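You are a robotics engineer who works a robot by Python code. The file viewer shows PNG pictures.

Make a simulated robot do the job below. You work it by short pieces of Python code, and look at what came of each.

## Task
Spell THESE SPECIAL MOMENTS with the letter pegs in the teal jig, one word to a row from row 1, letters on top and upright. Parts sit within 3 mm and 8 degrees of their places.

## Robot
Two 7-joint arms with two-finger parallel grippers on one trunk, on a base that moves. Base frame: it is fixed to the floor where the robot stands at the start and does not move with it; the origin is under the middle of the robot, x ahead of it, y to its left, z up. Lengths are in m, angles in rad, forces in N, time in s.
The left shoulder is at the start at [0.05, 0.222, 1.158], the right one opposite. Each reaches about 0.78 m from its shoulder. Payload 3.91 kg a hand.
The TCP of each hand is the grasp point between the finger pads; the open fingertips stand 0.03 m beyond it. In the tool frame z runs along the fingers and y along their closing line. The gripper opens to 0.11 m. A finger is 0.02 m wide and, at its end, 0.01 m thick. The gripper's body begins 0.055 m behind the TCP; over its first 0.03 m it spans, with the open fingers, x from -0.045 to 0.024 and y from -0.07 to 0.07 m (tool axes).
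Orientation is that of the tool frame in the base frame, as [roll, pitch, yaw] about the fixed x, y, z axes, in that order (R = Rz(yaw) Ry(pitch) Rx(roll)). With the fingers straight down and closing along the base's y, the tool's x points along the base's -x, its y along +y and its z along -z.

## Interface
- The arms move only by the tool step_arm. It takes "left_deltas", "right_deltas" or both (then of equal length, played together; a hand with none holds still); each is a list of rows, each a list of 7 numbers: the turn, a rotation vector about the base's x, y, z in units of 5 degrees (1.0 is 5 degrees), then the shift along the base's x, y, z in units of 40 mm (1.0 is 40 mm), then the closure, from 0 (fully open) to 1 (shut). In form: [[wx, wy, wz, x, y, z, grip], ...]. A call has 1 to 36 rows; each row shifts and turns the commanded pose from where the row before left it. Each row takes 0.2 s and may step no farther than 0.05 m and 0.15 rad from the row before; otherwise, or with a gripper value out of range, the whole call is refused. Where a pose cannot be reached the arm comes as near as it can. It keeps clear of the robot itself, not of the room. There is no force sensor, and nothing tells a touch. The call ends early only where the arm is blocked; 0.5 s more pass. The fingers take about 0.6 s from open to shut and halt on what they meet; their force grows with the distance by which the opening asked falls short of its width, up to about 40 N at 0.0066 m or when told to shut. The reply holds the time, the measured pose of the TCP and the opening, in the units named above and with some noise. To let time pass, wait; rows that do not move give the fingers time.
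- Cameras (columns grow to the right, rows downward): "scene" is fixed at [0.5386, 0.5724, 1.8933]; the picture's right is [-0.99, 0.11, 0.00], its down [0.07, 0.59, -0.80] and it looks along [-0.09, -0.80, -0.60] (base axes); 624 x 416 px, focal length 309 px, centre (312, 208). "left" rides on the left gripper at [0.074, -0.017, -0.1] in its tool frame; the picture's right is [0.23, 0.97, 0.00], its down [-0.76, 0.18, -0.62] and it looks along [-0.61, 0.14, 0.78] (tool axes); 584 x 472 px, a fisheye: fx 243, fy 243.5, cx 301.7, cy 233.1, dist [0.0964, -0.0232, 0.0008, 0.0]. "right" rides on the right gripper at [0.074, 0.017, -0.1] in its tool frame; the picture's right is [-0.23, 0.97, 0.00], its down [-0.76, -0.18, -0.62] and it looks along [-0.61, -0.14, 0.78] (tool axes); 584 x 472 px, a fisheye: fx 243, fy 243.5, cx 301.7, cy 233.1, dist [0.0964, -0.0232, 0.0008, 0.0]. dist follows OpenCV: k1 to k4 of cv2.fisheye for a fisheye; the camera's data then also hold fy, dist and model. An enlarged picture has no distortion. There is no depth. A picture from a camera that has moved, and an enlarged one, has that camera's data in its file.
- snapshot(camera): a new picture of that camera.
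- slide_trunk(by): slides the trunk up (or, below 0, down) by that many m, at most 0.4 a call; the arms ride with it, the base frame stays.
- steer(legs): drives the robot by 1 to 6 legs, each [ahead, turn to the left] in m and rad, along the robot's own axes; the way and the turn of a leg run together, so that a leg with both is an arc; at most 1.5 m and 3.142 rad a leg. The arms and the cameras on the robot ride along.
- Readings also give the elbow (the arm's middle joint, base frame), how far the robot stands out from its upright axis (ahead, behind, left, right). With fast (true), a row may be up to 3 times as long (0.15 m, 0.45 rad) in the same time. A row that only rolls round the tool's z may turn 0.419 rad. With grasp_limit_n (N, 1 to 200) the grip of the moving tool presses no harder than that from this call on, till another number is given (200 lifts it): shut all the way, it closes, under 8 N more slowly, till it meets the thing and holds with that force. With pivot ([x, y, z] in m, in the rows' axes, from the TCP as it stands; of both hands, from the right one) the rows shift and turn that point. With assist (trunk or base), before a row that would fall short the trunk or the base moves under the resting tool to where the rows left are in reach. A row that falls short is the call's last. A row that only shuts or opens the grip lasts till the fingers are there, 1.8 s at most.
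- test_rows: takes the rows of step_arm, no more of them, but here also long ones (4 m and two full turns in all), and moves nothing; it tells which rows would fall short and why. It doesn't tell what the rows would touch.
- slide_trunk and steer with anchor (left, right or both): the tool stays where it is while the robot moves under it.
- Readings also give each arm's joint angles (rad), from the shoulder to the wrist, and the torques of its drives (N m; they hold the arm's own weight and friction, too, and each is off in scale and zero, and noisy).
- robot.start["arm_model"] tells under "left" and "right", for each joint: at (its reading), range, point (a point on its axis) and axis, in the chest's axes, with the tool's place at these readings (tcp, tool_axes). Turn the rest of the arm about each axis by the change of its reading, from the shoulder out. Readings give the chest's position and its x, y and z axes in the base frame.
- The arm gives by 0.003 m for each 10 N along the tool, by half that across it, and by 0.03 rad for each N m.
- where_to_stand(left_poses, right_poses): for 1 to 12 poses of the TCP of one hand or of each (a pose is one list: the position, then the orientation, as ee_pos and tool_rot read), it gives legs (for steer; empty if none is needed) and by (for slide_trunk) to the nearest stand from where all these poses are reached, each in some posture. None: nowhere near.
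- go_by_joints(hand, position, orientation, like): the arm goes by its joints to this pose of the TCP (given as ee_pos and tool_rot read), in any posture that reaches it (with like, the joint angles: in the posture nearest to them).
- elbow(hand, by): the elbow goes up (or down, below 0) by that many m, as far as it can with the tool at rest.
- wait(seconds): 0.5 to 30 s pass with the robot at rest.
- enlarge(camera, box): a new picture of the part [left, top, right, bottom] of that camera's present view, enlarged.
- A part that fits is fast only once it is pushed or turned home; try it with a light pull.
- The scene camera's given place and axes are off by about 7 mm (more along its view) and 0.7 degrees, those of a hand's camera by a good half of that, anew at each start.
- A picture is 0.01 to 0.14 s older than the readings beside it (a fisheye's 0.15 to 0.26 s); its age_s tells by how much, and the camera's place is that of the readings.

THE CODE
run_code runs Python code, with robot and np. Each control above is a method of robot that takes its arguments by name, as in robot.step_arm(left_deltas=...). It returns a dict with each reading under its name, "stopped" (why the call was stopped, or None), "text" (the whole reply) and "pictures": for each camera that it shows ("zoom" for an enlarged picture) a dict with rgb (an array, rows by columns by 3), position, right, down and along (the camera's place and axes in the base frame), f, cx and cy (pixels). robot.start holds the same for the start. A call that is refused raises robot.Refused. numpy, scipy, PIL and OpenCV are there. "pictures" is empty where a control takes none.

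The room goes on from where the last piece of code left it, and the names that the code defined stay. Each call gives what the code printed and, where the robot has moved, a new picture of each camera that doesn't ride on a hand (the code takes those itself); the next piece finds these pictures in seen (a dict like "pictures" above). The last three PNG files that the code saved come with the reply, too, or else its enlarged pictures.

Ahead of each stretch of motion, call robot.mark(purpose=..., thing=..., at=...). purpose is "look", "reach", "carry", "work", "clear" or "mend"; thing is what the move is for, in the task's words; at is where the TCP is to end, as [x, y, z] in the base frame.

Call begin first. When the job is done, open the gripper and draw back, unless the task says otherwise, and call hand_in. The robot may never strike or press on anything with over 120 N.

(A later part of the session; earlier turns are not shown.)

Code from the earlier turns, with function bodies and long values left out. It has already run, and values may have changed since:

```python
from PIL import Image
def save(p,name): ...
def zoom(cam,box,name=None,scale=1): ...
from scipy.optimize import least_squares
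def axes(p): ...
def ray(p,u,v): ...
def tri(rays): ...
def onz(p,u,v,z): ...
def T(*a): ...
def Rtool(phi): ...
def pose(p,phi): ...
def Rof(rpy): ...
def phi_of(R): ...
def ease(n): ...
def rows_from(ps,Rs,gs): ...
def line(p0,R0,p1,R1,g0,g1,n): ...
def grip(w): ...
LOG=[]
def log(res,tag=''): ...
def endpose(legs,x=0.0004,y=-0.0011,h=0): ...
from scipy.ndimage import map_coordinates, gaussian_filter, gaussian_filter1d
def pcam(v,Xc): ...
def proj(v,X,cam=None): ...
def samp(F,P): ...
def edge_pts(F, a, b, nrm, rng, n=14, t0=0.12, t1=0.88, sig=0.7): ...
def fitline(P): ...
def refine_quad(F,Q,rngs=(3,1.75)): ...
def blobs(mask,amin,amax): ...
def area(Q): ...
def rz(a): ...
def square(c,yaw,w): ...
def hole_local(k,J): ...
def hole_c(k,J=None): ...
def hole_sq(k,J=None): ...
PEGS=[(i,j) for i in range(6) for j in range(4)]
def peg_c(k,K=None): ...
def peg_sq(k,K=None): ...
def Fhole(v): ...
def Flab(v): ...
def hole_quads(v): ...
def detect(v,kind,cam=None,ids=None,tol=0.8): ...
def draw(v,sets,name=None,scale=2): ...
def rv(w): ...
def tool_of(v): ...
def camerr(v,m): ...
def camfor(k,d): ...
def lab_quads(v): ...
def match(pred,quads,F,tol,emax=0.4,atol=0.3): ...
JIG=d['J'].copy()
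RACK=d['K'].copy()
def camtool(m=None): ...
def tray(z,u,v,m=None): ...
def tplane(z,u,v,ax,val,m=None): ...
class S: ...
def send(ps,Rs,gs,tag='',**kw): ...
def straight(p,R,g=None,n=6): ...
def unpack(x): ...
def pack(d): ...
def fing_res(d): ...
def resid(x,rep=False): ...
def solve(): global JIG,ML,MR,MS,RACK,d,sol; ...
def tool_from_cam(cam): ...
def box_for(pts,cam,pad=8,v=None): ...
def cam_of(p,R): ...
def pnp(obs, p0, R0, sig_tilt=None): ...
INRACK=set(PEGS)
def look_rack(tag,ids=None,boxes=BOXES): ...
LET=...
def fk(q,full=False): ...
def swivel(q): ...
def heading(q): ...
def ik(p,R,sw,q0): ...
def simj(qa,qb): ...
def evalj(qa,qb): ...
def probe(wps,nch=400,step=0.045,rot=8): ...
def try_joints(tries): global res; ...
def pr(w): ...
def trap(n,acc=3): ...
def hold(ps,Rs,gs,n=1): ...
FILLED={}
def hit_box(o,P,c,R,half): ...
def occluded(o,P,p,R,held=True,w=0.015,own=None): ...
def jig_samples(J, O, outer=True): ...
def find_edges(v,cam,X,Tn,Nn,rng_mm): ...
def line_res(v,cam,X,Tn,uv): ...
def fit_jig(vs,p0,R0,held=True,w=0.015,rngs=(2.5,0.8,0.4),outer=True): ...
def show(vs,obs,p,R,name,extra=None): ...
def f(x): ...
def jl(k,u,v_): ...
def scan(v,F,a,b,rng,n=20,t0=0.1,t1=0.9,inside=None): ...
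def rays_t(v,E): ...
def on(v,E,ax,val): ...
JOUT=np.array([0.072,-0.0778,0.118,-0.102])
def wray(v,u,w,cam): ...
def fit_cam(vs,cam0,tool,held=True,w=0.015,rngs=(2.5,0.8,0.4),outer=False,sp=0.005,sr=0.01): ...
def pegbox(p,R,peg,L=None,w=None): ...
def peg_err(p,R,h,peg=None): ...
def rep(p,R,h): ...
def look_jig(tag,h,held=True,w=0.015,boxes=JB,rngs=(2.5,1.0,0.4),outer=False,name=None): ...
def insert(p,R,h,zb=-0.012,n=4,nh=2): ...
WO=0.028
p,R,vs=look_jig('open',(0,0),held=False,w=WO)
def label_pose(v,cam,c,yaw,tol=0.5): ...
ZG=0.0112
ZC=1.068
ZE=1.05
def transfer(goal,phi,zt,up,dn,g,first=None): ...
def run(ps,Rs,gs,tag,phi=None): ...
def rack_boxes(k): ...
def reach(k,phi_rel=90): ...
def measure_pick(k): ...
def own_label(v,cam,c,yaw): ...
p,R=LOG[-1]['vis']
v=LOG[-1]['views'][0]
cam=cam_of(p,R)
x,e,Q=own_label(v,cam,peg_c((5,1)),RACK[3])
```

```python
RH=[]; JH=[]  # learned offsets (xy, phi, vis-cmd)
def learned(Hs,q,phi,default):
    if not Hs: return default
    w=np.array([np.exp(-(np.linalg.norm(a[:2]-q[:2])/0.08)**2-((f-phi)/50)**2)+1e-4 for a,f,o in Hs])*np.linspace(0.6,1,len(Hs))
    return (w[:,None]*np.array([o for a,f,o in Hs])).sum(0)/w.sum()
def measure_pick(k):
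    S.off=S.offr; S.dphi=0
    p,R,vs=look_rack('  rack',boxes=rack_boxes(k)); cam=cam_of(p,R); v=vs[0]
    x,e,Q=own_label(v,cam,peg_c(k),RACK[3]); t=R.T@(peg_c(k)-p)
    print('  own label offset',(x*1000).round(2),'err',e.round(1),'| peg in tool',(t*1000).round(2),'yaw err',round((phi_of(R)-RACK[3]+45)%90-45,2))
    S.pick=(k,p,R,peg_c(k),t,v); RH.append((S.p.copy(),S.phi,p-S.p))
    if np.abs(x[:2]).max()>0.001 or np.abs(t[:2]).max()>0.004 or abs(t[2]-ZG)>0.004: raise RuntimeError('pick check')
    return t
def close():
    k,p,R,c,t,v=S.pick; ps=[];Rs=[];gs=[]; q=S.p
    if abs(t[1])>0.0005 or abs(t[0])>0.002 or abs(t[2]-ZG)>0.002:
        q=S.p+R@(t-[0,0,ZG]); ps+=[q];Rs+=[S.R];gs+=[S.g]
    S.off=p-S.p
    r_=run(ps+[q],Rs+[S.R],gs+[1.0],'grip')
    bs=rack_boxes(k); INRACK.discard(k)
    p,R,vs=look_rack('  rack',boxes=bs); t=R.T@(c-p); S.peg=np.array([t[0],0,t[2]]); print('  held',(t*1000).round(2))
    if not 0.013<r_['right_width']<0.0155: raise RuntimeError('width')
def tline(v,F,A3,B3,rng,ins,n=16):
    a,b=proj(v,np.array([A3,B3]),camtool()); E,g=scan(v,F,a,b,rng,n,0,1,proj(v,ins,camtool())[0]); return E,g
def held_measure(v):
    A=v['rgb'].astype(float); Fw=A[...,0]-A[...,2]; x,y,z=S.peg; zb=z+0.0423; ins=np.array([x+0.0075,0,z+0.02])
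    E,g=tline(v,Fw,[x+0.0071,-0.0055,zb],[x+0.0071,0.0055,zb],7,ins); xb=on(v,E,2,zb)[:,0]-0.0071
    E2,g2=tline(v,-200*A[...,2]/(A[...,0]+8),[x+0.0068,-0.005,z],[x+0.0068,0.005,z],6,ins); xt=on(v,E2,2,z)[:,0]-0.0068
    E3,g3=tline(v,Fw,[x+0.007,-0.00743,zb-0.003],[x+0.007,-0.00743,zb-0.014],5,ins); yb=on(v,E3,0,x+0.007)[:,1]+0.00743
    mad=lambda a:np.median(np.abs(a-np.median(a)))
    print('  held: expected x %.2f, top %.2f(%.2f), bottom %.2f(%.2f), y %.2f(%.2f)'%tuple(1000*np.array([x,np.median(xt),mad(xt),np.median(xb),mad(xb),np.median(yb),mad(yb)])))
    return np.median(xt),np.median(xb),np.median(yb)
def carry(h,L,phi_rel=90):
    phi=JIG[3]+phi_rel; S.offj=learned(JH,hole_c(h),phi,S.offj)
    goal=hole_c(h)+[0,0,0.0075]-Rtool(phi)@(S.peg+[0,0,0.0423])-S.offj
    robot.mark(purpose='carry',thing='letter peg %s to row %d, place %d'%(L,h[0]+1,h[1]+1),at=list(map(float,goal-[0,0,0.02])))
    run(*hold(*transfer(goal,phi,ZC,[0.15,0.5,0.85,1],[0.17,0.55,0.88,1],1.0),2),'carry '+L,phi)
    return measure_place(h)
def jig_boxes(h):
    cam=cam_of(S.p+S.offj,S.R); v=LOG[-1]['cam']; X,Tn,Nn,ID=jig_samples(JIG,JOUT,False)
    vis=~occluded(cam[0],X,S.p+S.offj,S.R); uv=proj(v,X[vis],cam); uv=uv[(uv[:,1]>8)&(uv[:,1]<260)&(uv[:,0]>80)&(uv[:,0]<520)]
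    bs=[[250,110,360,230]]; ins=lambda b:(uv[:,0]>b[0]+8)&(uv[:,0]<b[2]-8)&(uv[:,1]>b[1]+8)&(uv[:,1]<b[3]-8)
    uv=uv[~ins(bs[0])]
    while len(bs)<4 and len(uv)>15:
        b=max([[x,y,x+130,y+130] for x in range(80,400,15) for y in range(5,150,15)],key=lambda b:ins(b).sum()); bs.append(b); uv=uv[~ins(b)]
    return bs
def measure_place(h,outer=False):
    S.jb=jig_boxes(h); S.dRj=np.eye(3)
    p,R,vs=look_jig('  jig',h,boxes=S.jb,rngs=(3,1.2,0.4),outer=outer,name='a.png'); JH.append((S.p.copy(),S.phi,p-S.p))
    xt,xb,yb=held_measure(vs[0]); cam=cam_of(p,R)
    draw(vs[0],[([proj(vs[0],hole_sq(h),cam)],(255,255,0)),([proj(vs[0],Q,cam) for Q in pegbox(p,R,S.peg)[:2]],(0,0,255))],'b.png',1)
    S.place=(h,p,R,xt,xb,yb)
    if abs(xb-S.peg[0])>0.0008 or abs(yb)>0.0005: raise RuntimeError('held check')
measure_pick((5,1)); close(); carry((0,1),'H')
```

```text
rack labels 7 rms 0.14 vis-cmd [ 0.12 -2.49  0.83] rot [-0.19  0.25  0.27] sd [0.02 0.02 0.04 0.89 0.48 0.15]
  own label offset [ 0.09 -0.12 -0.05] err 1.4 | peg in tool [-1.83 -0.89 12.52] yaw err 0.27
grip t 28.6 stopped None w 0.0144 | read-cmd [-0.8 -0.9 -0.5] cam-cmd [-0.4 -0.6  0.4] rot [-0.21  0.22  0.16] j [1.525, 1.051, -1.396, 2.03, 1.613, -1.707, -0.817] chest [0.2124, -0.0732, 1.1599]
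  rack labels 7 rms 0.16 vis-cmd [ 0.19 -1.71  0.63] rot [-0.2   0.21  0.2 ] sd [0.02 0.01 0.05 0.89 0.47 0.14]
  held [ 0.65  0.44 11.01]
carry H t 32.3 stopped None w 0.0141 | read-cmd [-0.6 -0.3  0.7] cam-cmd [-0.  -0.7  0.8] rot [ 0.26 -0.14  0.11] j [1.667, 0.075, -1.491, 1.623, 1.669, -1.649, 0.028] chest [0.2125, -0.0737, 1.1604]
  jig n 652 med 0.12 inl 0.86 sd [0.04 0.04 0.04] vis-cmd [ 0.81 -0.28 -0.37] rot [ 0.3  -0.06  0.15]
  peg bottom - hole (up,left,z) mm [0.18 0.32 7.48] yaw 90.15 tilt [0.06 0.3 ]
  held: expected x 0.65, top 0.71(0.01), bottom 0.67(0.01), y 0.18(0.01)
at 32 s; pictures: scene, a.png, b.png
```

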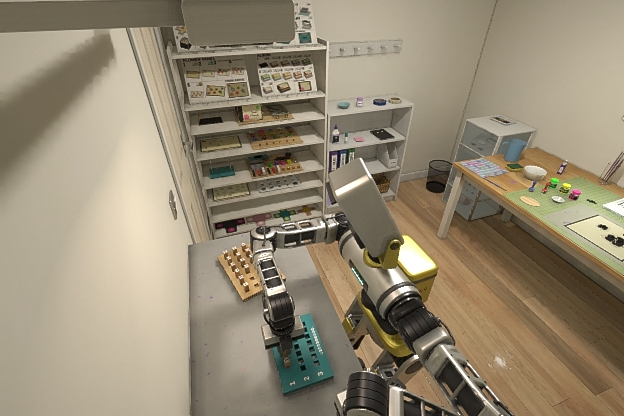

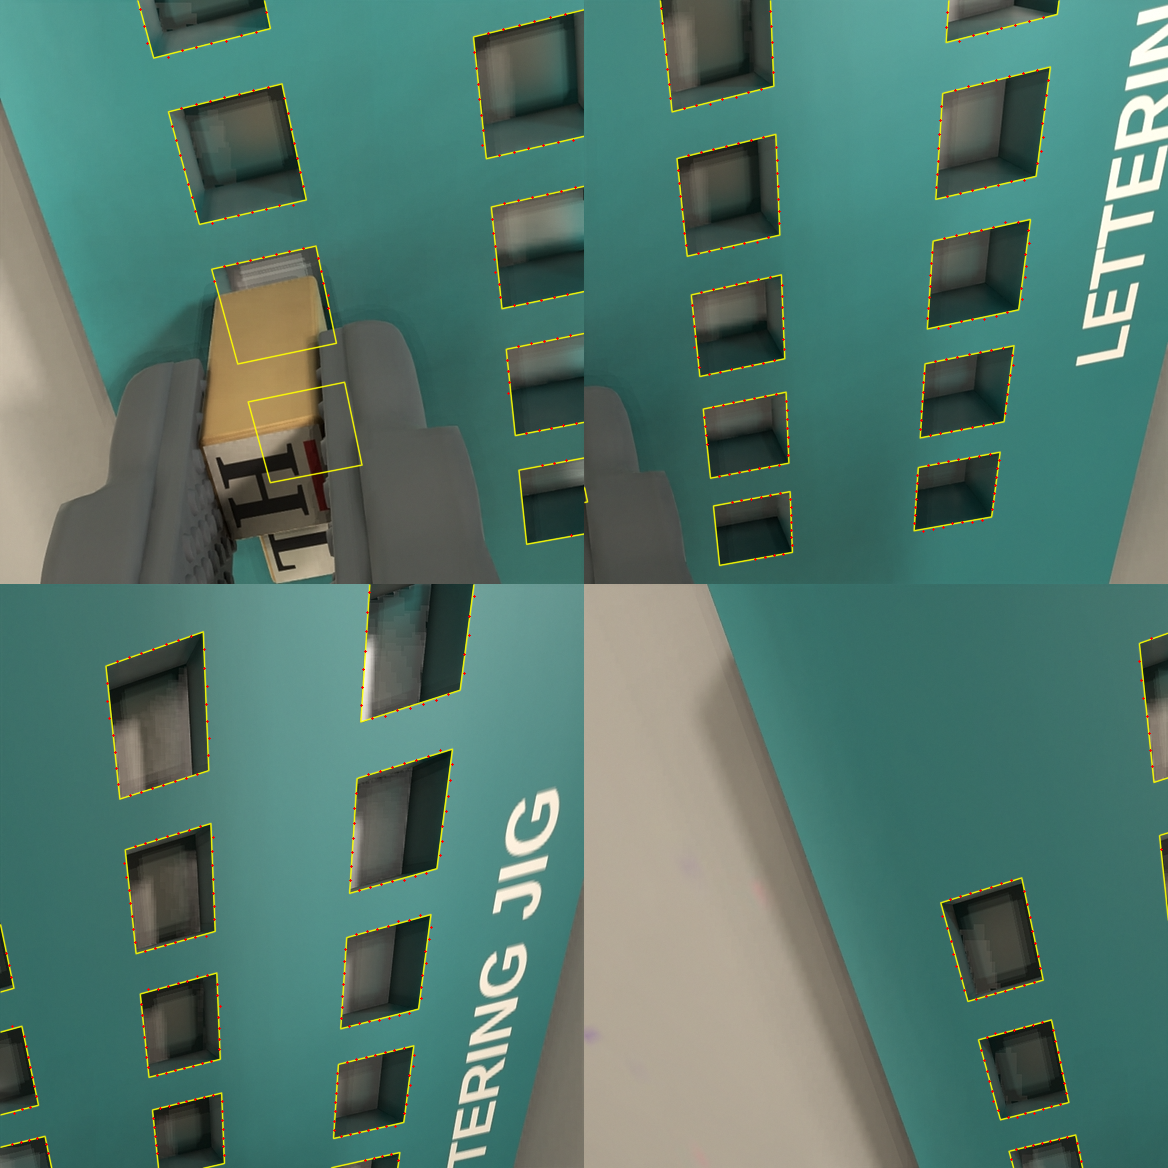

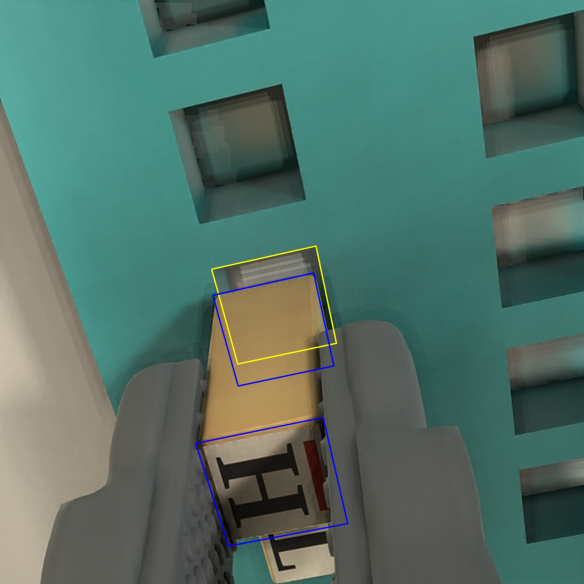

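```python
def seat(L,outer=False):
    h,p,R,xt,xb,yb=S.place; z0=S.peg.copy(); S.peg=np.array([xb,yb,S.peg[2]]); S.offj=p-S.p
    r_=insert(p,R,h,zb=-0.0122,n=4,nh=2)
    p,R,vs=look_jig('  in',h,boxes=jig_boxes(h),rngs=(2.5,1.0,0.4),outer=outer); v=vs[0]; A=v['rgb'].astype(float); x,y,z=z0
    E2,g2=tline(v,-200*A[...,2]/(A[...,0]+8),[xt+0.0068,-0.005,z],[xt+0.0068,0.005,z],8,np.array([x+0.0075,0,z+0.02])); sl=np.median(on(v,E2,0,xt+0.0068)[:,2])-z
    zz=peg_err(p,R,h)[2]; print('  slip along fingers %.2f mm'%(sl*1000)); S.last=v
    if zz-sl>-0.0110 or abs(sl)>0.0015: raise RuntimeError('not seated')
    S.offj=p-S.p
    robot.mark(purpose='clear',thing='letter peg '+L,at=list(map(float,S.p+[0,0,0.045])))
    run([S.p],[S.R],[grip(WO)],'open'); FILLED[h]=L
def fetch(k,h,phi_rel=90):
    L,th=LET[k]; phi=RACK[3]+th+phi_rel
    if phi>215: phi-=360
    S.offr=learned(RH,peg_c(k),phi,S.offr)
    goal=peg_c(k)+[0,0,ZG]-S.offr
    robot.mark(purpose='reach',thing='letter peg '+L,at=list(map(float,goal)))
    run(*hold(*transfer(goal,phi,ZE,[0.25,0.7,1],[0.25,0.62,0.92,1],grip(WO)),2),'reach '+L,phi)
    measure_pick(k); close(); carry(h,L,phi_rel)
RH[-1]=(RH[-1][0],RH[-1][1],np.array([0.00015,-0.002,0.0007]))
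seat('H'); fetch((1,0),(0,2))
```

```text
insert t 33.6 stopped None w 0.0141 | read-cmd [-1.   0.8  0.7] cam-cmd [0.4 0.2 0.3] rot [-0.08 -0.05  0.1 ] j [1.632, 0.075, -1.518, 1.632, 1.634, -1.625, 0.033] chest [0.2125, -0.0737, 1.1604]
  in n 619 med 0.11 inl 0.85 sd [0.02 0.02 0.04] vis-cmd [ 0.37 -0.4  -0.21] rot [-0.03 -0.05  0.21]
  peg bottom - hole (up,left,z) mm [ -0.52  -0.32 -12.03] yaw 90.11 tilt [ 0.05 -0.03]
  slip along fingers 0.00 mm
open t 34.2 stopped None w 0.0281 | read-cmd [-1.   0.8  0.7] cam-cmd [0.3 0.3 0.2] rot [-0.09 -0.05  0.11] j [1.632, 0.075, -1.518, 1.632, 1.634, -1.625, 0.033] chest [0.2125, -0.0737, 1.1604]
reach E t 38.3 stopped None w 0.0281 | read-cmd [-0.3 -1.2 -1.9] cam-cmd [-0.3  0.  -0.9] rot [ 0.14 -0.15  0.12] j [1.581, 1.143, -1.47, 1.534, 1.571, -1.679, -1.405] chest [0.2144, -0.0734, 1.1556]
  rack labels 5 rms 0.16 vis-cmd [ 0.82 -2.6  -1.21] rot [ 0.14 -0.22  0.12] sd [0.01 0.03 0.08 1.02 1.11 0.35]
  own label offset [ 0.02  0.04 -0.09] err 0.6 | peg in tool [-0.84  0.35  9.29] yaw err 0.12
grip t 39.4 stopped None w 0.014 | read-cmd [-0.4 -1.2 -1.9] cam-cmd [-0.3 -0.1 -0.9] rot [ 0.14 -0.15  0.11] j [1.581, 1.143, -1.468, 1.534, 1.573, -1.679, -1.405] chest [0.2144, -0.0734, 1.1556]
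  rack labels 6 rms 0.16 vis-cmd [ 0.46 -2.64 -1.33] rot [ 0.13 -0.23  0.1 ] sd [0.01 0.03 0.08 1.04 1.1  0.35]
  held [-0.71  0.02  9.17]
carry E t 43.7 stopped None w 0.014 | read-cmd [-0.3 -2.7 -0.2] cam-cmd [-0.8 -0.8  0.4] rot [-0.01  0.07  0.19] j [1.681, 0.157, -1.506, 1.705, 1.691, -1.639, 0.026] chest [0.2133, -0.0743, 1.1572]
  jig n 536 med 0.12 inl 0.86 sd [0.04 0.04 0.05] vis-cmd [-0.2  -1.34 -0.85] rot [-0.07  0.06  0.22]
  peg bottom - hole (up,left,z) mm [-1.28 -0.87  7.02] yaw 90.22 tilt [-0.06 -0.07]
  held: expected x -0.71, top -0.66(0.02), bottom -0.56(0.01), y 0.06(0.01)
at 44 s; pictures: scene, a.png, b.png
```

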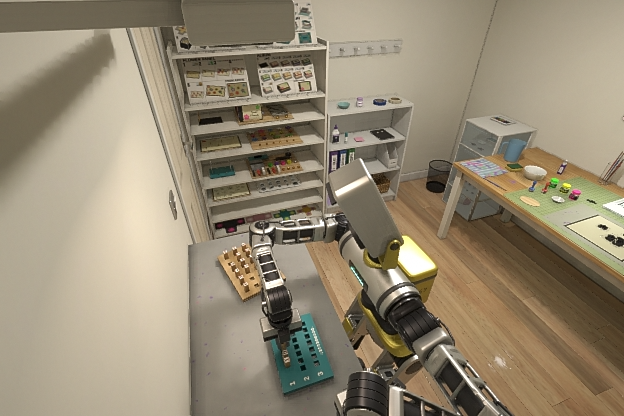

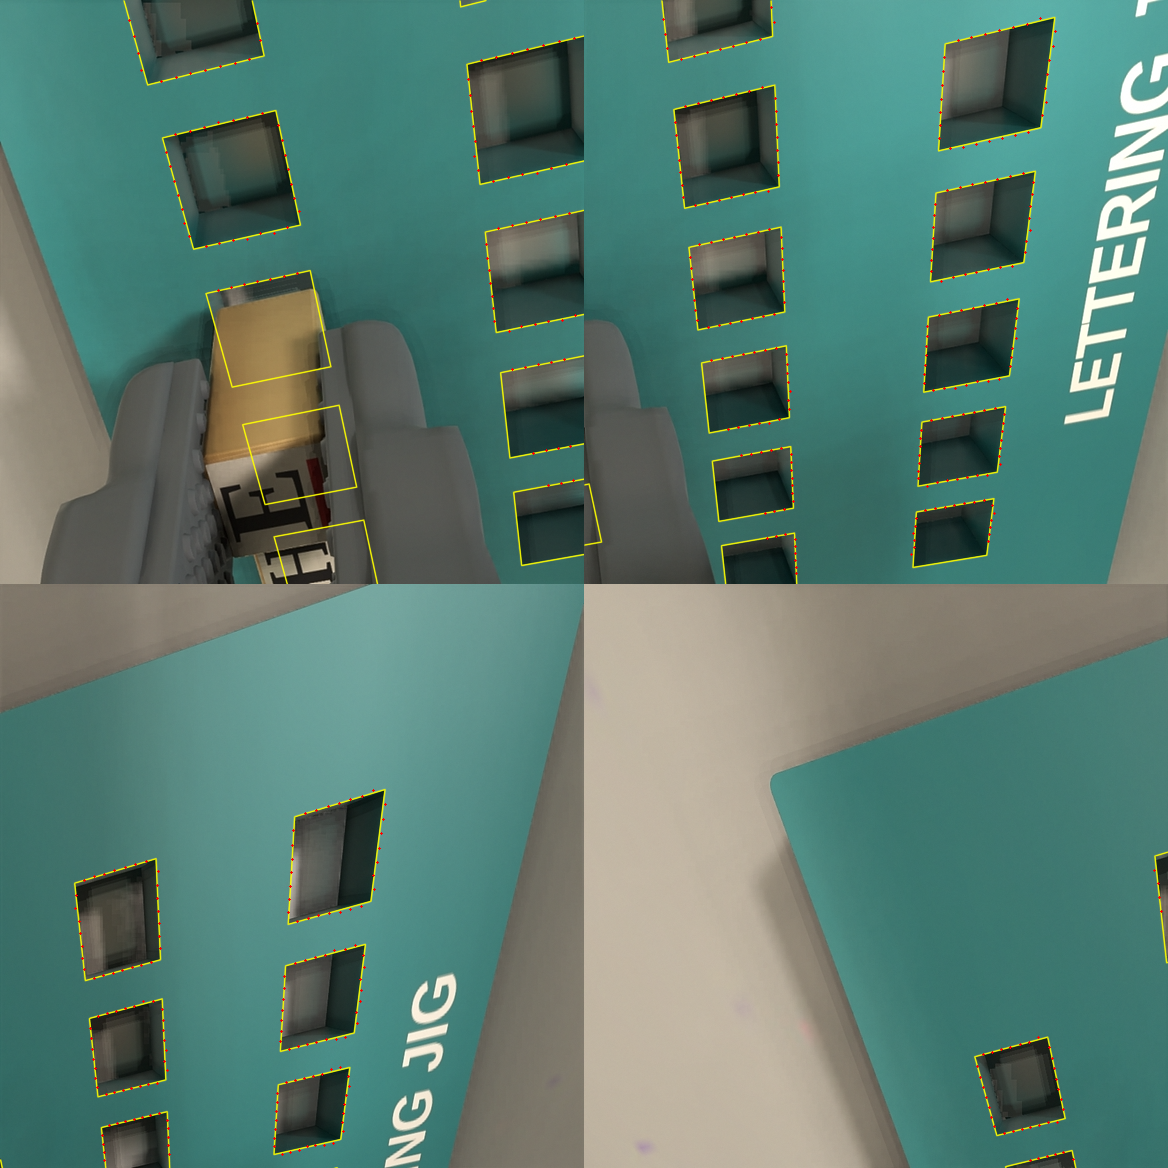

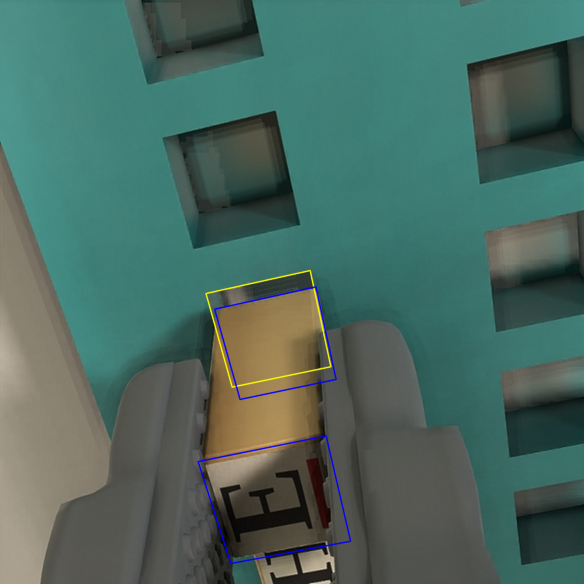

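```python
def centre(outer=False):
    h,p,R,xt,xb,yb=S.place; e=peg_err(p,R,h,np.array([xb,yb,S.peg[2]]))
    if np.abs((rz(JIG[3]).T@e)[:2]).max()>0.0005 and e[2]>0.003:
        goal=S.p-e+[0,0,0.0028]; S.offj=p-S.p
        run([S.p+(goal-S.p)*[1,1,0.5],goal,goal,goal],[S.R]*4,[1.0]*4,'centre'); measure_place(h,outer)
        h,p,R,xt,xb,yb=S.place; e=peg_err(p,R,h,np.array([xb,yb,S.peg[2]]))
        if np.abs(e[:2]).max()>0.0012: raise RuntimeError('off centre')
centre(); seat('E'); fetch((3,1),(0,3))
```

```text
centre t 44.6 stopped None w 0.014 | read-cmd [1.  0.1 0.8] cam-cmd [ 1.  -0.1  1.5] rot [-0.07  0.05  0.22] j [1.674, 0.154, -1.511, 1.696, 1.682, -1.634, 0.021] chest [0.2133, -0.0743, 1.1572]
  jig n 540 med 0.12 inl 0.85 sd [0.03 0.03 0.05] vis-cmd [ 0.06 -0.75  0.15] rot [-0.03  0.05  0.23]
  peg bottom - hole (up,left,z) mm [0.46 0.71 3.8 ] yaw 90.23 tilt [-0.05 -0.03]
  held: expected x -0.71, top -0.65(0.02), bottom -0.55(0.01), y 0.04(0.01)
insert t 45.9 stopped None w 0.014 | read-cmd [ 0.3 -0.3  1. ] cam-cmd [0.4 0.8 0.9] rot [-0.05  0.14 -0.13] j [1.646, 0.154, -1.534, 1.703, 1.653, -1.611, 0.033] chest [0.2133, -0.0743, 1.1572]
  in n 496 med 0.1 inl 0.84 sd [0.02 0.02 0.05] vis-cmd [ 0.5  -0.04 -0.16] rot [-0.05  0.13 -0.1 ]
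  peg bottom - hole (up,left,z) mm [  0.5    0.59 -12.51] yaw 89.74 tilt [-0.13 -0.05]
  slip along fingers -0.01 mm
open t 46.5 stopped None w 0.0282 | read-cmd [ 0.3 -0.3  1. ] cam-cmd [0.4 0.8 0.9] rot [-0.05  0.13 -0.13] j [1.646, 0.154, -1.534, 1.703, 1.653, -1.611, 0.033] chest [0.2133, -0.0743, 1.1572]
reach S t 50.2 stopped None w 0.0282 | read-cmd [-0.  -1.1 -0.2] cam-cmd [-1.   1.6 -1.2] rot [ 0.05 -0.09  0.05] j [1.562, 1.201, -1.436, 1.901, 1.607, -1.688, -1.093] chest [0.212, -0.0732, 1.1565]
  rack labels 7 rms 0.19 vis-cmd [ 1.01 -1.79 -0.67] rot [ 0.08 -0.12 -0.01] sd [0.02 0.02 0.05 0.94 0.52 0.17]
  own label offset [ 0.04 -0.01 -0.38] err 1.6 | peg in tool [ 0.28  0.71 10.93] yaw err -0.01
grip t 51.5 stopped None w 0.0142 | read-cmd [-0.3 -0.5 -0.8] cam-cmd [ 1.3 -0.2 -1.2] rot [ 0.13 -0.22  0.08] j [1.562, 1.204, -1.436, 1.902, 1.607, -1.689, -1.094] chest [0.212, -0.0732, 1.1565]
  rack labels 7 rms 0.18 vis-cmd [ 0.72 -1.89 -0.53] rot [ 0.08 -0.13  0.02] sd [0.02 0.02 0.05 0.93 0.52 0.17]
  held [ 0.04 -0.31 11.34]
carry S t 55.4 stopped None w 0.0142 | read-cmd [-1.8 -0.4 -0.3] cam-cmd [-1.  -0.2  1.2] rot [0.26 0.02 0.34] j [1.682, 0.229, -1.506, 1.772, 1.691, -1.632, 0.021] chest [0.2134, -0.0734, 1.1615]
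  jig n 452 med 0.11 inl 0.85 sd [0.04 0.04 0.07] vis-cmd [-0.49  0.05 -0.14] rot [ 0.25 -0.11  0.31]
  peg bottom - hole (up,left,z) mm [-0.25  1.22  7.67] yaw 90.31 tilt [0.11 0.25]
  held: expected x 0.04, top 0.41(0.02), bottom 0.49(0.01), y -0.28(0.02)
at 55 s; pictures: scene, a.png, b.png
```

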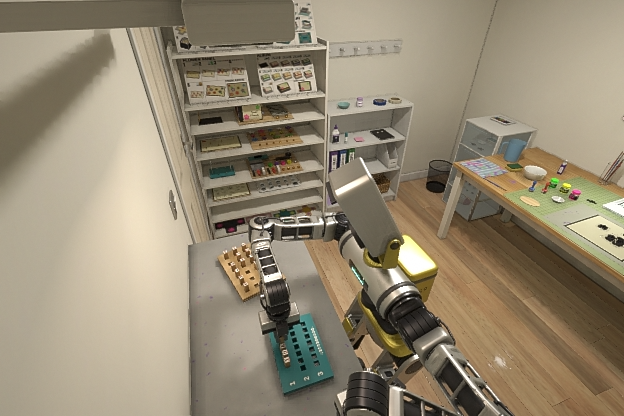

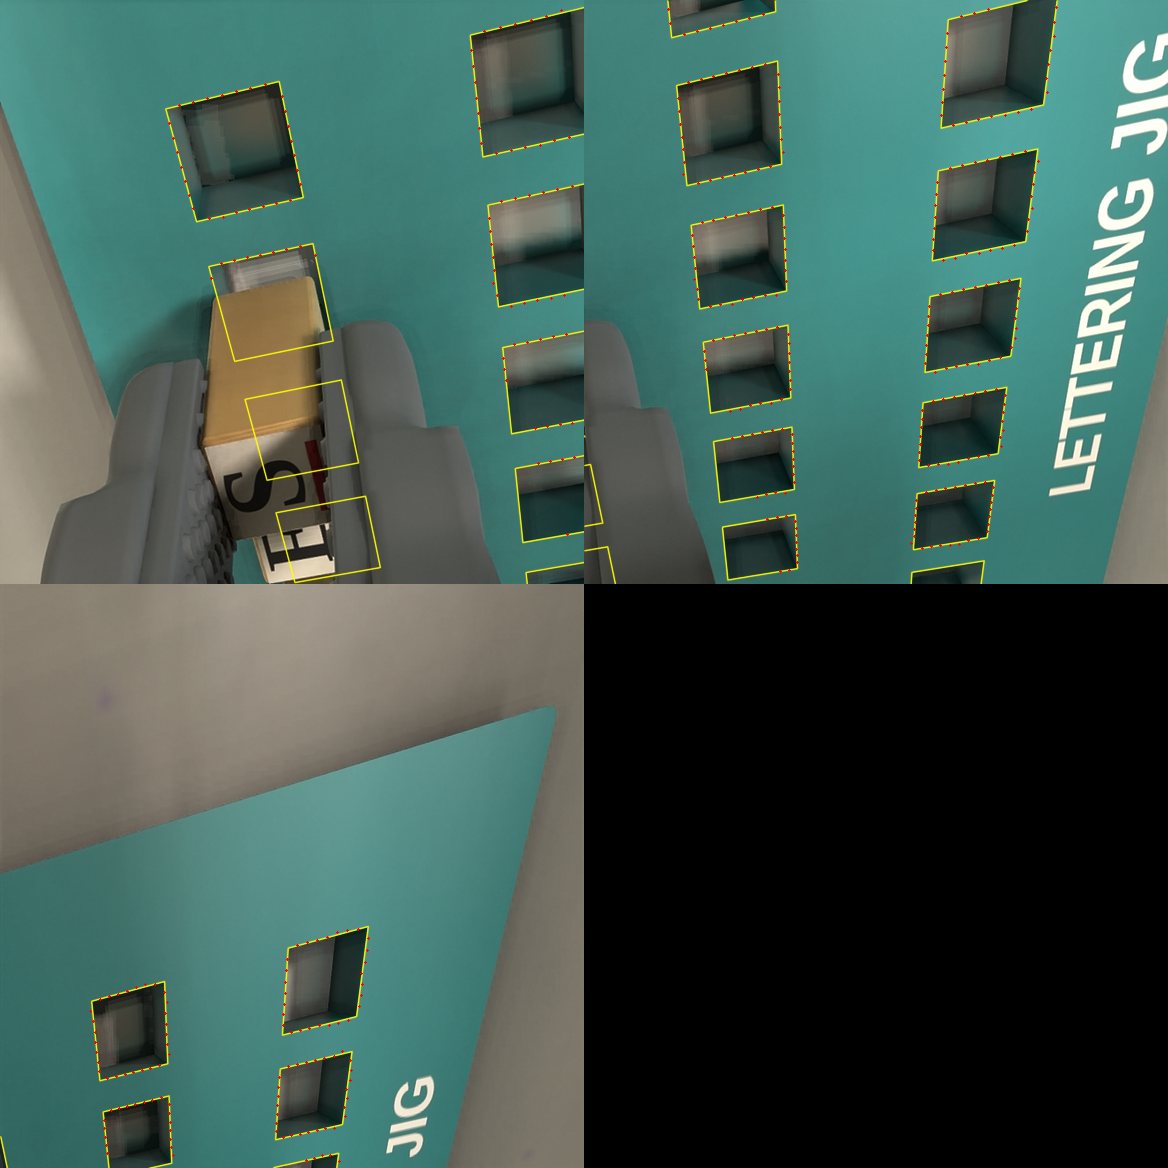

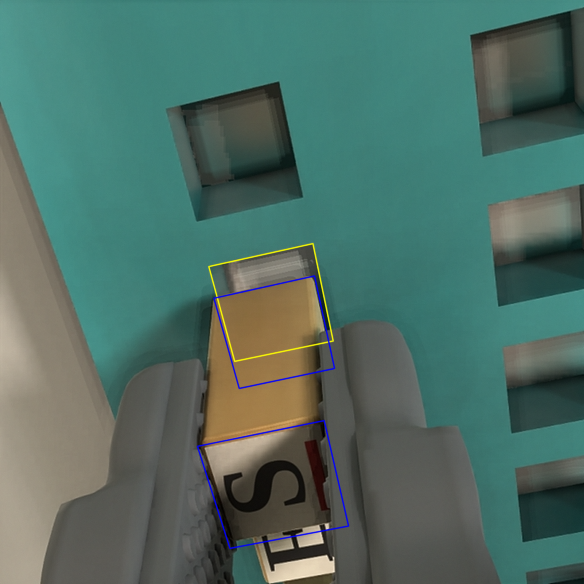

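```python
def slip_of(v,xt,z):
    A=v['rgb'].astype(float)
    E2,g2=tline(v,-200*A[...,2]/(A[...,0]+8),[xt+0.0068,-0.005,z],[xt+0.0068,0.005,z],8,np.array([xt+0.0075,0,z+0.02]))
    return np.median(on(v,E2,0,xt+0.0068)[:,2])-z
def enter(outer=False):
    h,p,R,xt,xb,yb=S.place; S.peg=np.array([xb,yb,S.peg[2]]); S.offj=p-S.p
    e=peg_err(p,R,h); goal=S.p-e+[0,0,-0.0025]
    dyaw=(JIG[3]-phi_of(R)+45)%90-45; Rg=rz(dyaw*0.5)@S.R
    run(*hold([S.p+(goal-S.p)*[1,1,b] for b in (0.25,0.62,1)],[Rg]*3,[1.0]*3,2),'enter')
    p,R,vs=look_jig('  jig',h,boxes=S.jb,rngs=(2.5,1.0,0.4),outer=outer); sl=slip_of(vs[0],xt,S.peg[2]); zz=peg_err(p,R,h)[2]+sl
    S.place=(h,p,R,xt,xb,yb); S.last=vs[0]; print('  depth %.2f slip %.2f'%(zz*1000,sl*1000))
    if zz>-0.001: raise RuntimeError('on the rim?')
def seat(L,outer=False):
    h,p,R,xt,xb,yb=S.place; S.offj=p-S.p; e=peg_err(p,R,h); goal=S.p-e*[0.6,0.6,1]+[0,0,-0.0123]
    run(*hold([S.p+(goal-S.p)*b for b in (0.4,0.8,1)],[S.R]*3,[1.0]*3,1),'seat')
    p,R,vs=look_jig('  jig',h,boxes=jig_boxes(h),rngs=(2.5,1.0,0.4),outer=outer); sl=slip_of(vs[0],xt,S.peg[2]); zz=peg_err(p,R,h)[2]+sl
    S.last=vs[0]; print('  depth %.2f slip %.2f'%(zz*1000,sl*1000)); S.place=(h,p,R,xt,xb,yb)
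    if zz>-0.0105 or abs(sl)>0.002: raise RuntimeError('not seated')
    S.offj=p-S.p
    robot.mark(purpose='clear',thing='letter peg '+L,at=list(map(float,S.p+[0,0,0.045])))
    run([S.p],[S.R],[grip(WO)],'open'); FILLED[h]=L
enter(); seat('S'); fetch((0,2),(0,4))
```

```text
enter t 56.5 stopped None w 0.0142 | read-cmd [-1.1 -0.  -1.5] cam-cmd [-0.6  0.2  0.1] rot [ 0.37 -0.05  0.07] j [1.663, 0.234, -1.522, 1.778, 1.67, -1.616, 0.028] chest [0.2134, -0.0734, 1.1615]
  jig n 413 med 0.11 inl 0.84 sd [0.03 0.03 0.06] vis-cmd [-0.29 -0.17 -1.15] rot [ 0.23 -0.08 -0.  ]
  peg bottom - hole (up,left,z) mm [ 0.11 -0.26 -3.51] yaw 89.84 tilt [0.08 0.23]
  depth -3.49 slip 0.01
seat t 57.4 stopped None w 0.0142 | read-cmd [-0.1  0.2 -0.5] cam-cmd [-0.4  0.5  1.1] rot [ 0.02  0.02 -0.01] j [1.649, 0.234, -1.534, 1.78, 1.656, -1.607, 0.028] chest [0.2134, -0.0732, 1.1615]
  jig n 399 med 0.11 inl 0.83 sd [0.03 0.03 0.06] vis-cmd [ 0.28 -0.01  0.96] rot [-0.05  0.03  0.07]
  peg bottom - hole (up,left,z) mm [  0.48  -0.3  -10.19] yaw 89.91 tilt [-0.03 -0.05]
  depth -10.17 slip 0.01
Traceback (most recent call last):
  File "code45", line 23, in <module>
    enter(); seat('S'); fetch((0,2),(0,4))
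             ~~~~^^^^^
  File "code45", line 19, in seat
    if zz>-0.0105 or abs(sl)>0.002: raise RuntimeError('not seated')
                                    ^^^^^^^^^^^^^^^^^^^^^^^^^^^^^^^^
RuntimeError: not seated
at 57 s; pictures: scene, 368_zoom.png, 369_zoom.png, 370_zoom.png
```

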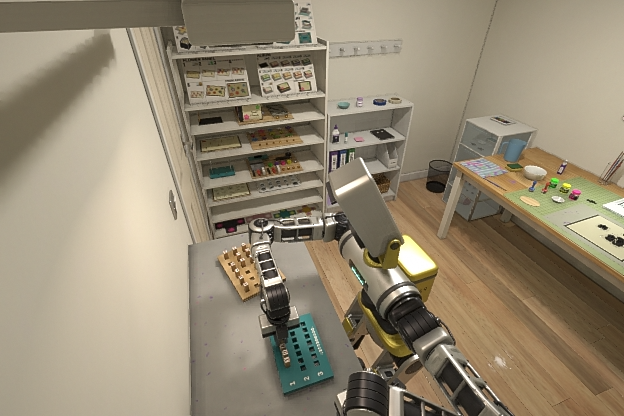

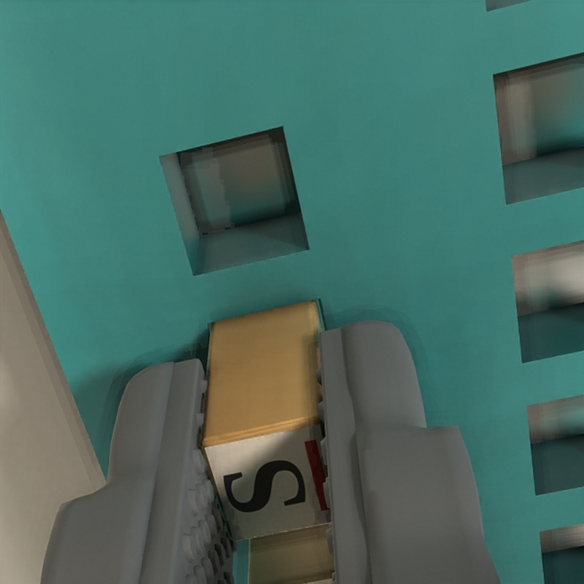

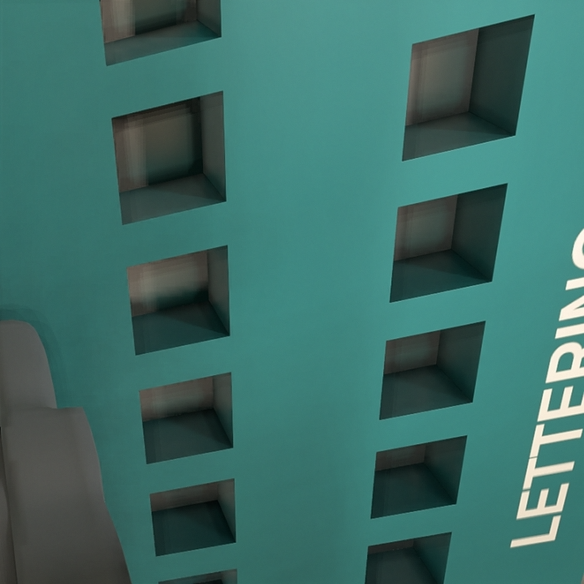

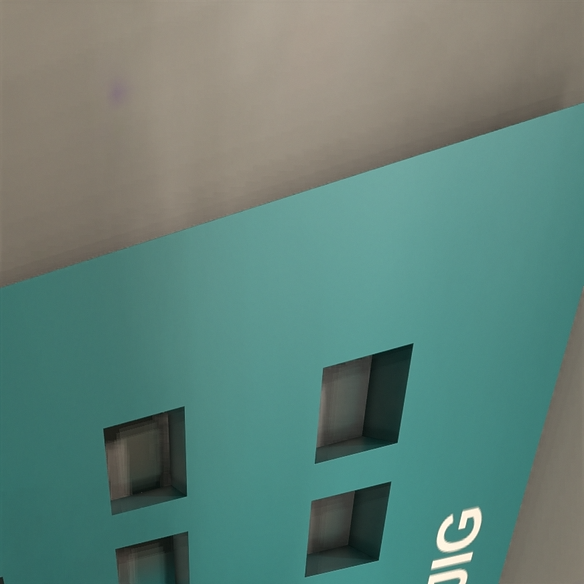

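```python
def meanoff(phi=None):
    phi=S.phi if phi is None else phi
    o=[e['vis'][0]-e['cmd'][0] for e in LOG if e.get('kind')=='jig' and e['tag']!='open' and 'cmd' in e and abs((phi_of(e['cmd'][1])-phi+180)%360-180)<20]
    return np.mean(o[-15:],0) if len(o)>=3 else None
def nextoff(p):
    m=meanoff(); cur=p-S.p
    return cur if m is None else m+(cur-m)*[0.5,0.5,0.3]
def enter(outer=False):
    h,p,R,xt,xb,yb=S.place; S.peg=np.array([xb,yb,S.peg[2]]); S.offj=nextoff(p)
    e=peg_err(S.p+S.offj,R,h); goal=S.p-e+[0,0,-0.003]
    run(*hold([S.p+(goal-S.p)*[1,1,b] for b in (0.25,0.62,1)],[S.R]*3,[1.0]*3,2),'enter')
    p,R,vs=look_jig('  jig',h,boxes=S.jb,rngs=(2.5,1.0,0.4),outer=outer); sl=slip_of(vs[0],xt,S.peg[2]); zz=peg_err(p,R,h)[2]+sl
    S.place=(h,p,R,xt,xb,yb); S.last=vs[0]; print('  depth %.2f slip %.2f'%(zz*1000,sl*1000))
    if zz>-0.0012: raise RuntimeError('on the rim?')
def seat(L,outer=False,fr=(0.4,0.8,1)):
    h,p,R,xt,xb,yb=S.place; S.offj=nextoff(p); e=peg_err(S.p+S.offj,R,h); goal=S.p-e+[0,0,-0.0130]
    run(*hold([S.p+(goal-S.p)*b for b in fr],[S.R]*len(fr),[1.0]*len(fr),1),'seat')
    p,R,vs=look_jig('  jig',h,boxes=jig_boxes(h),rngs=(2.5,1.0,0.4),outer=outer); sl=slip_of(vs[0],xt,S.peg[2]); zz=peg_err(p,R,h)[2]+sl
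    S.last=vs[0]; print('  depth %.2f slip %.2f'%(zz*1000,sl*1000)); S.place=(h,p,R,xt,xb,yb)
    if zz>-0.0105 or abs(sl)>0.002: raise RuntimeError('not seated')
    S.offj=p-S.p
    robot.mark(purpose='clear',thing='letter peg '+L,at=list(map(float,S.p+[0,0,0.045])))
    run([S.p],[S.R],[grip(WO)],'open'); FILLED[h]=L
    p,R,vs=look_jig('  jig',h,held=False,w=WO,boxes=jig_boxes(h),rngs=(2.5,1.0,0.4),outer=outer); S.last=vs[0]
    cam=cam_of(p,R); v=vs[0]; A=v['rgb'].astype(float); c=hole_c(h)+[0,0,0.0298]
    try:
        Q,e_,g=refine_quad(200*A[...,2]/(A[...,0]+8),proj(v,square(c,JIG[3],0.0137),cam),(8,3,1.75))
        s=least_squares(lambda x:(proj(v,square(c+x[:3],JIG[3]+x[3]*1000,0.0137),cam)-Q).ravel(),np.zeros(4),x_scale=1e-3); print('  rests at',(s.x*1000).round(2),'fit',np.abs(s.fun).max().round(1))
    except Exception as ex: print(ex)
    Image.fromarray(v['rgb']).save('c.png')
def carry(h,L,phi_rel=90,outer=False):
    phi=JIG[3]+phi_rel; m=meanoff(phi); S.offj=meanoff(102) if m is None else m
    goal=hole_c(h)+[0,0,0.0075]-Rtool(phi)@(S.peg+[0,0,0.0423])-S.offj
    robot.mark(purpose='carry',thing='letter peg %s to row %d, place %d'%(L,h[0]+1,h[1]+1),at=list(map(float,goal-[0,0,0.02])))
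    run(*hold(*transfer(goal,phi,ZC,[0.15,0.5,0.85,1],[0.17,0.55,0.88,1],1.0),2),'carry '+L,phi)
    return measure_place(h,outer)
seat('S',fr=(1,)); fetch((0,2),(0,4))
```

```text
seat t 57.9 stopped None w 0.0142 | read-cmd [0.2 0.2 2. ] cam-cmd [0.1 0.2 1.4] rot [-0.03 -0.05  0.1 ] j [1.648, 0.23, -1.536, 1.778, 1.655, -1.607, 0.028] chest [0.2132, -0.0734, 1.1615]
  jig n 394 med 0.1 inl 0.85 sd [0.03 0.03 0.06] vis-cmd [ 0.26 -0.62  1.64] rot [ 0.1  -0.    0.05]
  peg bottom - hole (up,left,z) mm [ -0.03  -0.28 -11.52] yaw 89.89 tilt [0.  0.1]
  depth -11.51 slip 0.01
open t 58.7 stopped None w 0.0279 | read-cmd [-1.1 -0.6  1. ] cam-cmd [ 0.  -0.9 -0.5] rot [-0.13 -0.03  0.01] j [1.646, 0.232, -1.538, 1.78, 1.653, -1.606, 0.03] chest [0.2134, -0.0734, 1.1615]
  jig n 340 med 0.13 inl 0.82 sd [0.03 0.04 0.07] vis-cmd [ 0.1  -1.71 -0.68] rot [-0.07  0.01 -0.  ]
  rests at [-0.21 -0.39  0.24 -0.04] fit 0.3
reach E t 62.8 stopped None w 0.0279 | read-cmd [ 0.9 -0.6  0.1] cam-cmd [ 0.7 -0.7  0.7] rot [ 0.15 -0.15  0.11] j [1.499, 1.419, -1.381, 1.709, 1.576, -1.688, -1.508] chest [0.2134, -0.0734, 1.162]
numpy/_core/fromnumeric.py:3860: RuntimeWarning: Mean of empty slice.
  return _methods._mean(a, axis=axis, dtype=dtype,
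numpy/_core/_methods.py:144: RuntimeWarning: invalid value encountered in scalar divide
  ret = ret.dtype.type(ret / rcount)
  rack labels 0 rms nan vis-cmd [ 0.86 -2.39 -1.06] rot [0. 0. 0.] sd [10. 10. 10. 20. 20. 20.]
  own label offset [-0.19  0.24 -0.27] err 0.6 | peg in tool [ 0.  -0.  11.2] yaw err 0.0
grip t 63.9 stopped None w 0.014 | read-cmd [ 1.  -0.1  0.2] cam-cmd [ 0.7 -0.2  0.9] rot [ 0.15 -0.17  0.09] j [1.499, 1.417, -1.381, 1.709, 1.576, -1.688, -1.504] chest [0.2134, -0.0734, 1.162]
  rack labels 0 rms nan vis-cmd [ 0.86 -2.39 -1.06] rot [0. 0. 0.] sd [10. 10. 10. 20. 20. 20.]
  held [ 0.  -0.  11.2]
carry E t 68.2 stopped None w 0.014 | read-cmd [-0.9 -1.6 -0.7] cam-cmd [ 1.2 -1.6  0.5] rot [ 0.22 -0.18  0.22] j [1.689, 0.312, -1.51, 1.84, 1.702, -1.634, 0.007] chest [0.2114, -0.0736, 1.1586]
  jig n 341 med 0.12 inl 0.83 sd [0.05 0.05 0.09] vis-cmd [ 0.   -1.78 -0.35] rot [ 0.13 -0.2   0.2 ]
  peg bottom - hole (up,left,z) mm [-0.32 -1.21  7.17] yaw 90.2 tilt [0.2  0.13]
  held: expected x 0.00, top 0.30(0.01), bottom 0.20(0.01), y 0.07(0.01)
at 68 s; pictures: scene, c.png, a.png, b.png
```

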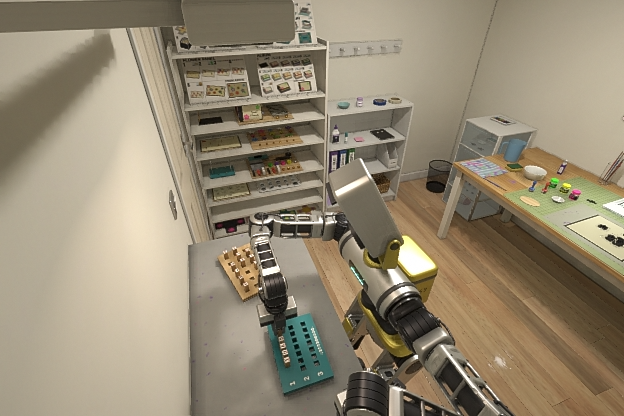

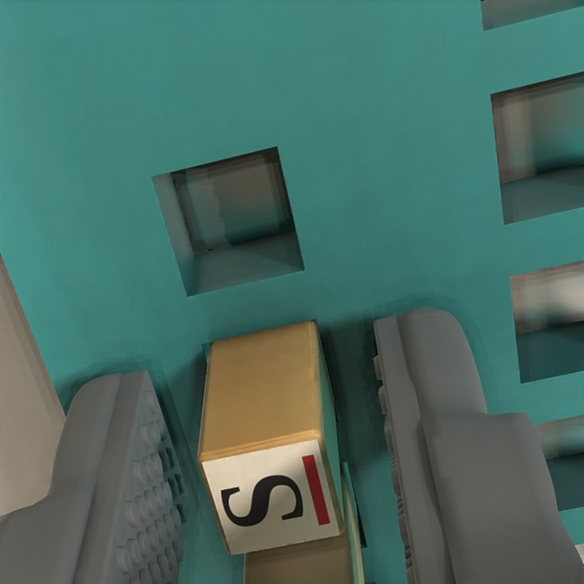

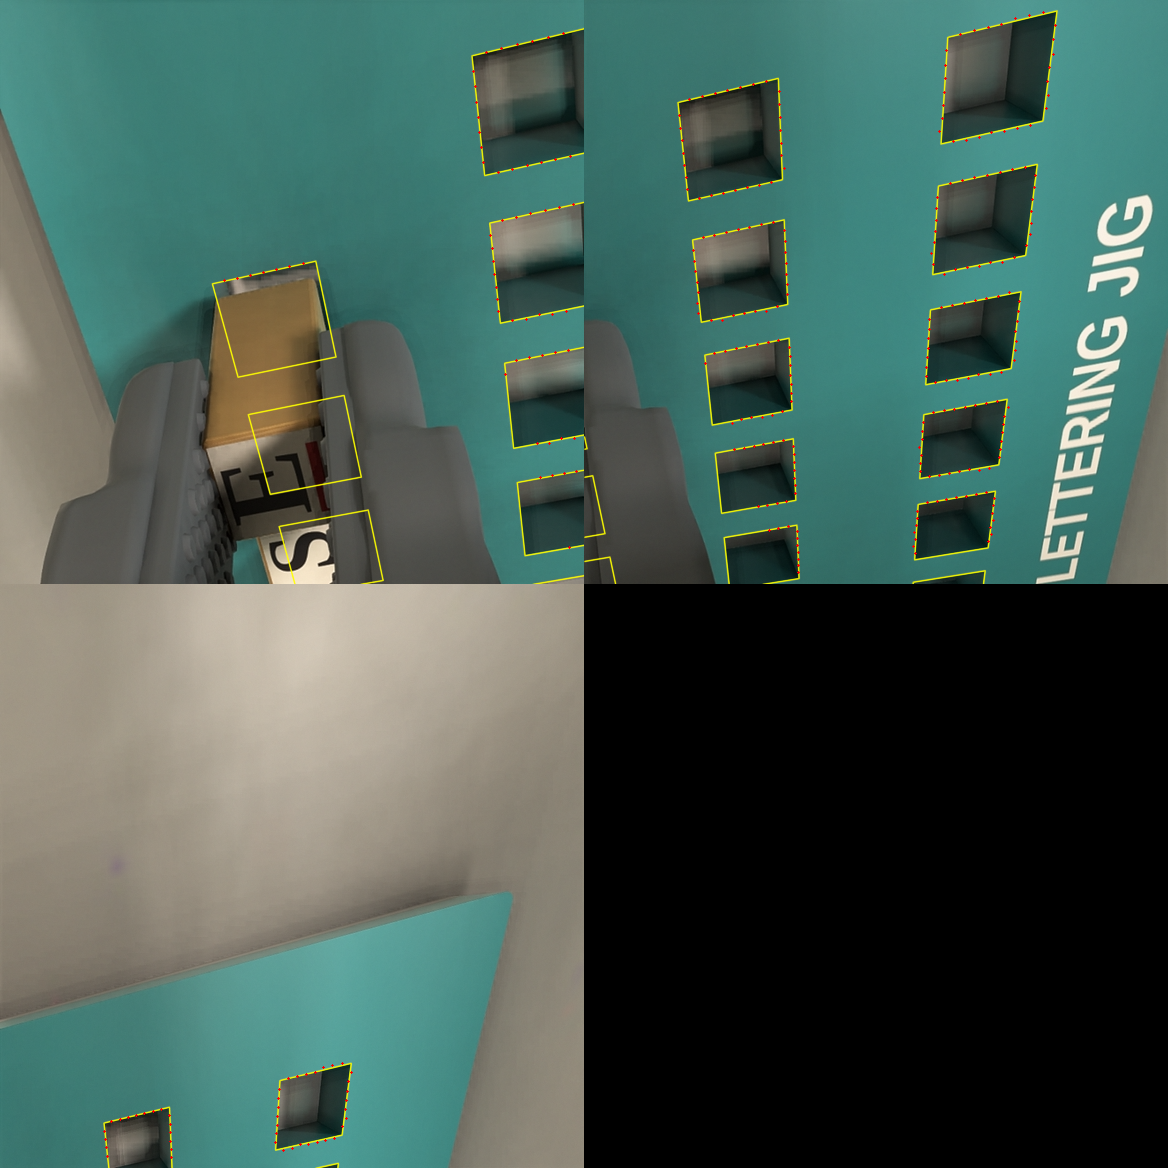

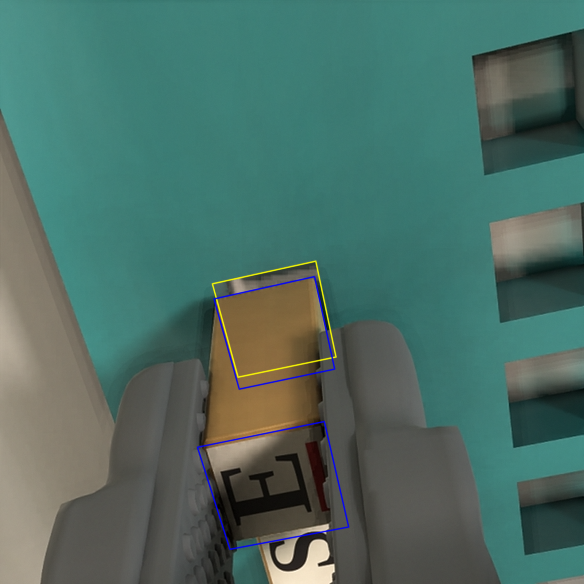

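```python
def Fwhite(v):
    if 'fw' not in v: A=v['rgb'].astype(float); v['fw']=200*A[...,2]/(A[...,0]+8)
    return v['fw']
def fit_rack(vs,p0,R0,ids,w=WO,rngs=(2.2,0.7,0.3)):
    Rk=rz(RACK[3]); rows=[]
    for k in ids:
        for n in([1,0,0],[-1,0,0],[0,1,0],[0,-1,0]):
            n=np.array(n,float); t=np.array([-n[1],n[0],0])
            for s in np.linspace(-0.4,0.4,9): rows.append(np.r_[peg_c(k)+Rk@(n/2+t*s)*RACK[6],Rk@t,Rk@n,PEGS.index(k)])
    a=np.array(rows); X,Tn,Nn,ID=a[:,:3],a[:,3:6],a[:,6:9],a[:,9]; x=np.zeros(6); mk=lambda x:(p0+x[:3],rv(x[3:])@R0)
    for rg in rngs:
        p,R=mk(x); cam=cam_of(p,R); fl=dict(FILLED); FILLED.clear(); vis=~occluded(cam[0],X,p,R,False,w); FILLED.update(fl); obs=[]
        for v in vs:
            uv=proj(v,X,cam); t=proj(v,X+Tn*1e-4,cam)-uv; t/=np.linalg.norm(t,axis=1)[:,None]; n=np.c_[-t[:,1],t[:,0]]
            kk=(n*(proj(v,X+Nn*1e-3,cam)-uv)).sum(1); n*=np.sign(kk)[:,None]; kk=np.abs(kk); rng=np.maximum(2.5,kk*rg); H,W=v['rgb'].shape[:2]
            ok=vis&(((X-cam[0])@cam[1])[:,2]>0.02)&(uv.min(1)>rng+4)&(uv[:,0]<W-rng-4)&(uv[:,1]<H-rng-4); I=[];E=[]; A=v.setdefault('fl',v['rgb'].astype(np.float32))
            for i in np.where(ok)[0]:
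                s=np.arange(-rng[i]-2,rng[i]+2,0.25); P=uv[i]+s[None,:,None]*n[i]+np.array([-1,0,1.])[:,None,None]*t[i]
                C=np.stack([samp(A[...,c],P).mean(0) for c in range(3)],1); ra=C[:,2]/(C[:,0]+8); gr=C[:,1]/(C[:,0]+8)
                g=-gaussian_filter1d(C[:,2],2.5,order=1,mode='nearest')*4
                js=[j for j in range(7,len(s)-7) if g[j]>=g[j-1] and g[j]>g[j+1] and g[j]>5 and ra[j-7]>0.70 and ra[j+7]<0.62 and gr[j+7]>0.55]
                if not js: continue
                j=min(js,key=lambda j:abs(s[j])); I.append(i); E.append(uv[i]+(s[j]+0.125*(g[j-1]-g[j+1])/(g[j-1]-2*g[j]+g[j+1]))*n[i])
            obs.append((v,np.array(I,int),np.array(E).reshape(-1,2)))
        f=lambda x:np.concatenate([line_res(v,cam_of(*mk(x)),X[i],Tn[i],e)/0.4 for v,i,e in obs if len(i)]+[x[:3]/0.005,x[3:]/0.004])
        s_=least_squares(f,x,x_scale=1e-3,loss='soft_l1'); s_=least_squares(f,s_.x,x_scale=1e-3,loss='cauchy'); x=s_.x
    r_=s_.fun[:-6]*0.4; sd=np.sqrt(np.diag(np.linalg.inv(s_.jac.T@s_.jac)))
    return *mk(x),obs,(len(r_),len(set(np.concatenate([ID[i] for v,i,e in obs]))),float(np.median(np.abs(r_)).round(2)),float((np.abs(r_)<1).mean().round(2)),(sd[:3]*1000).round(2))
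es=[e for e in LOG if e.get('kind')=='rack']
for e,k in [(es[-4],(3,1)),(es[-2],(0,2))]:
    p,R,obs,q=fit_rack(e['views'],e['vis'][0],e['vis'][1],INRACK|{k}|({(0,2)} if k==(3,1) else set())); print(e['tag'],q,(p-e['vis'][0])*1000,(R.T@(peg_c(k)-p))*1000)
e=es[-1]; p,R,obs,q=fit_rack(e['views'],p,R,INRACK|{(0,2)},0.015); tE=R.T@(peg_c((0,2))-p); print(e['tag'],q,tE*1000)
show(e['views'],obs,p,R,'a.png')
```

```text
reach S (253, 8, 0.12, 1.0, array([0.01, 0.01, 0.03])) [-0.0011 -0.      0.0027] [ 0.2791  0.706  10.9319]
reach E (56, 3, 0.08, 1.0, array([0.05, 0.09, 0.16])) [ 0.346  -0.8238  0.9411] [-0.8897 -0.0715 12.1412]
grip (33, 3, 0.04, 1.0, array([0.09, 0.06, 0.12])) [-0.3643  0.2873 12.458 ]
at 68 s; pictures: a.png
```

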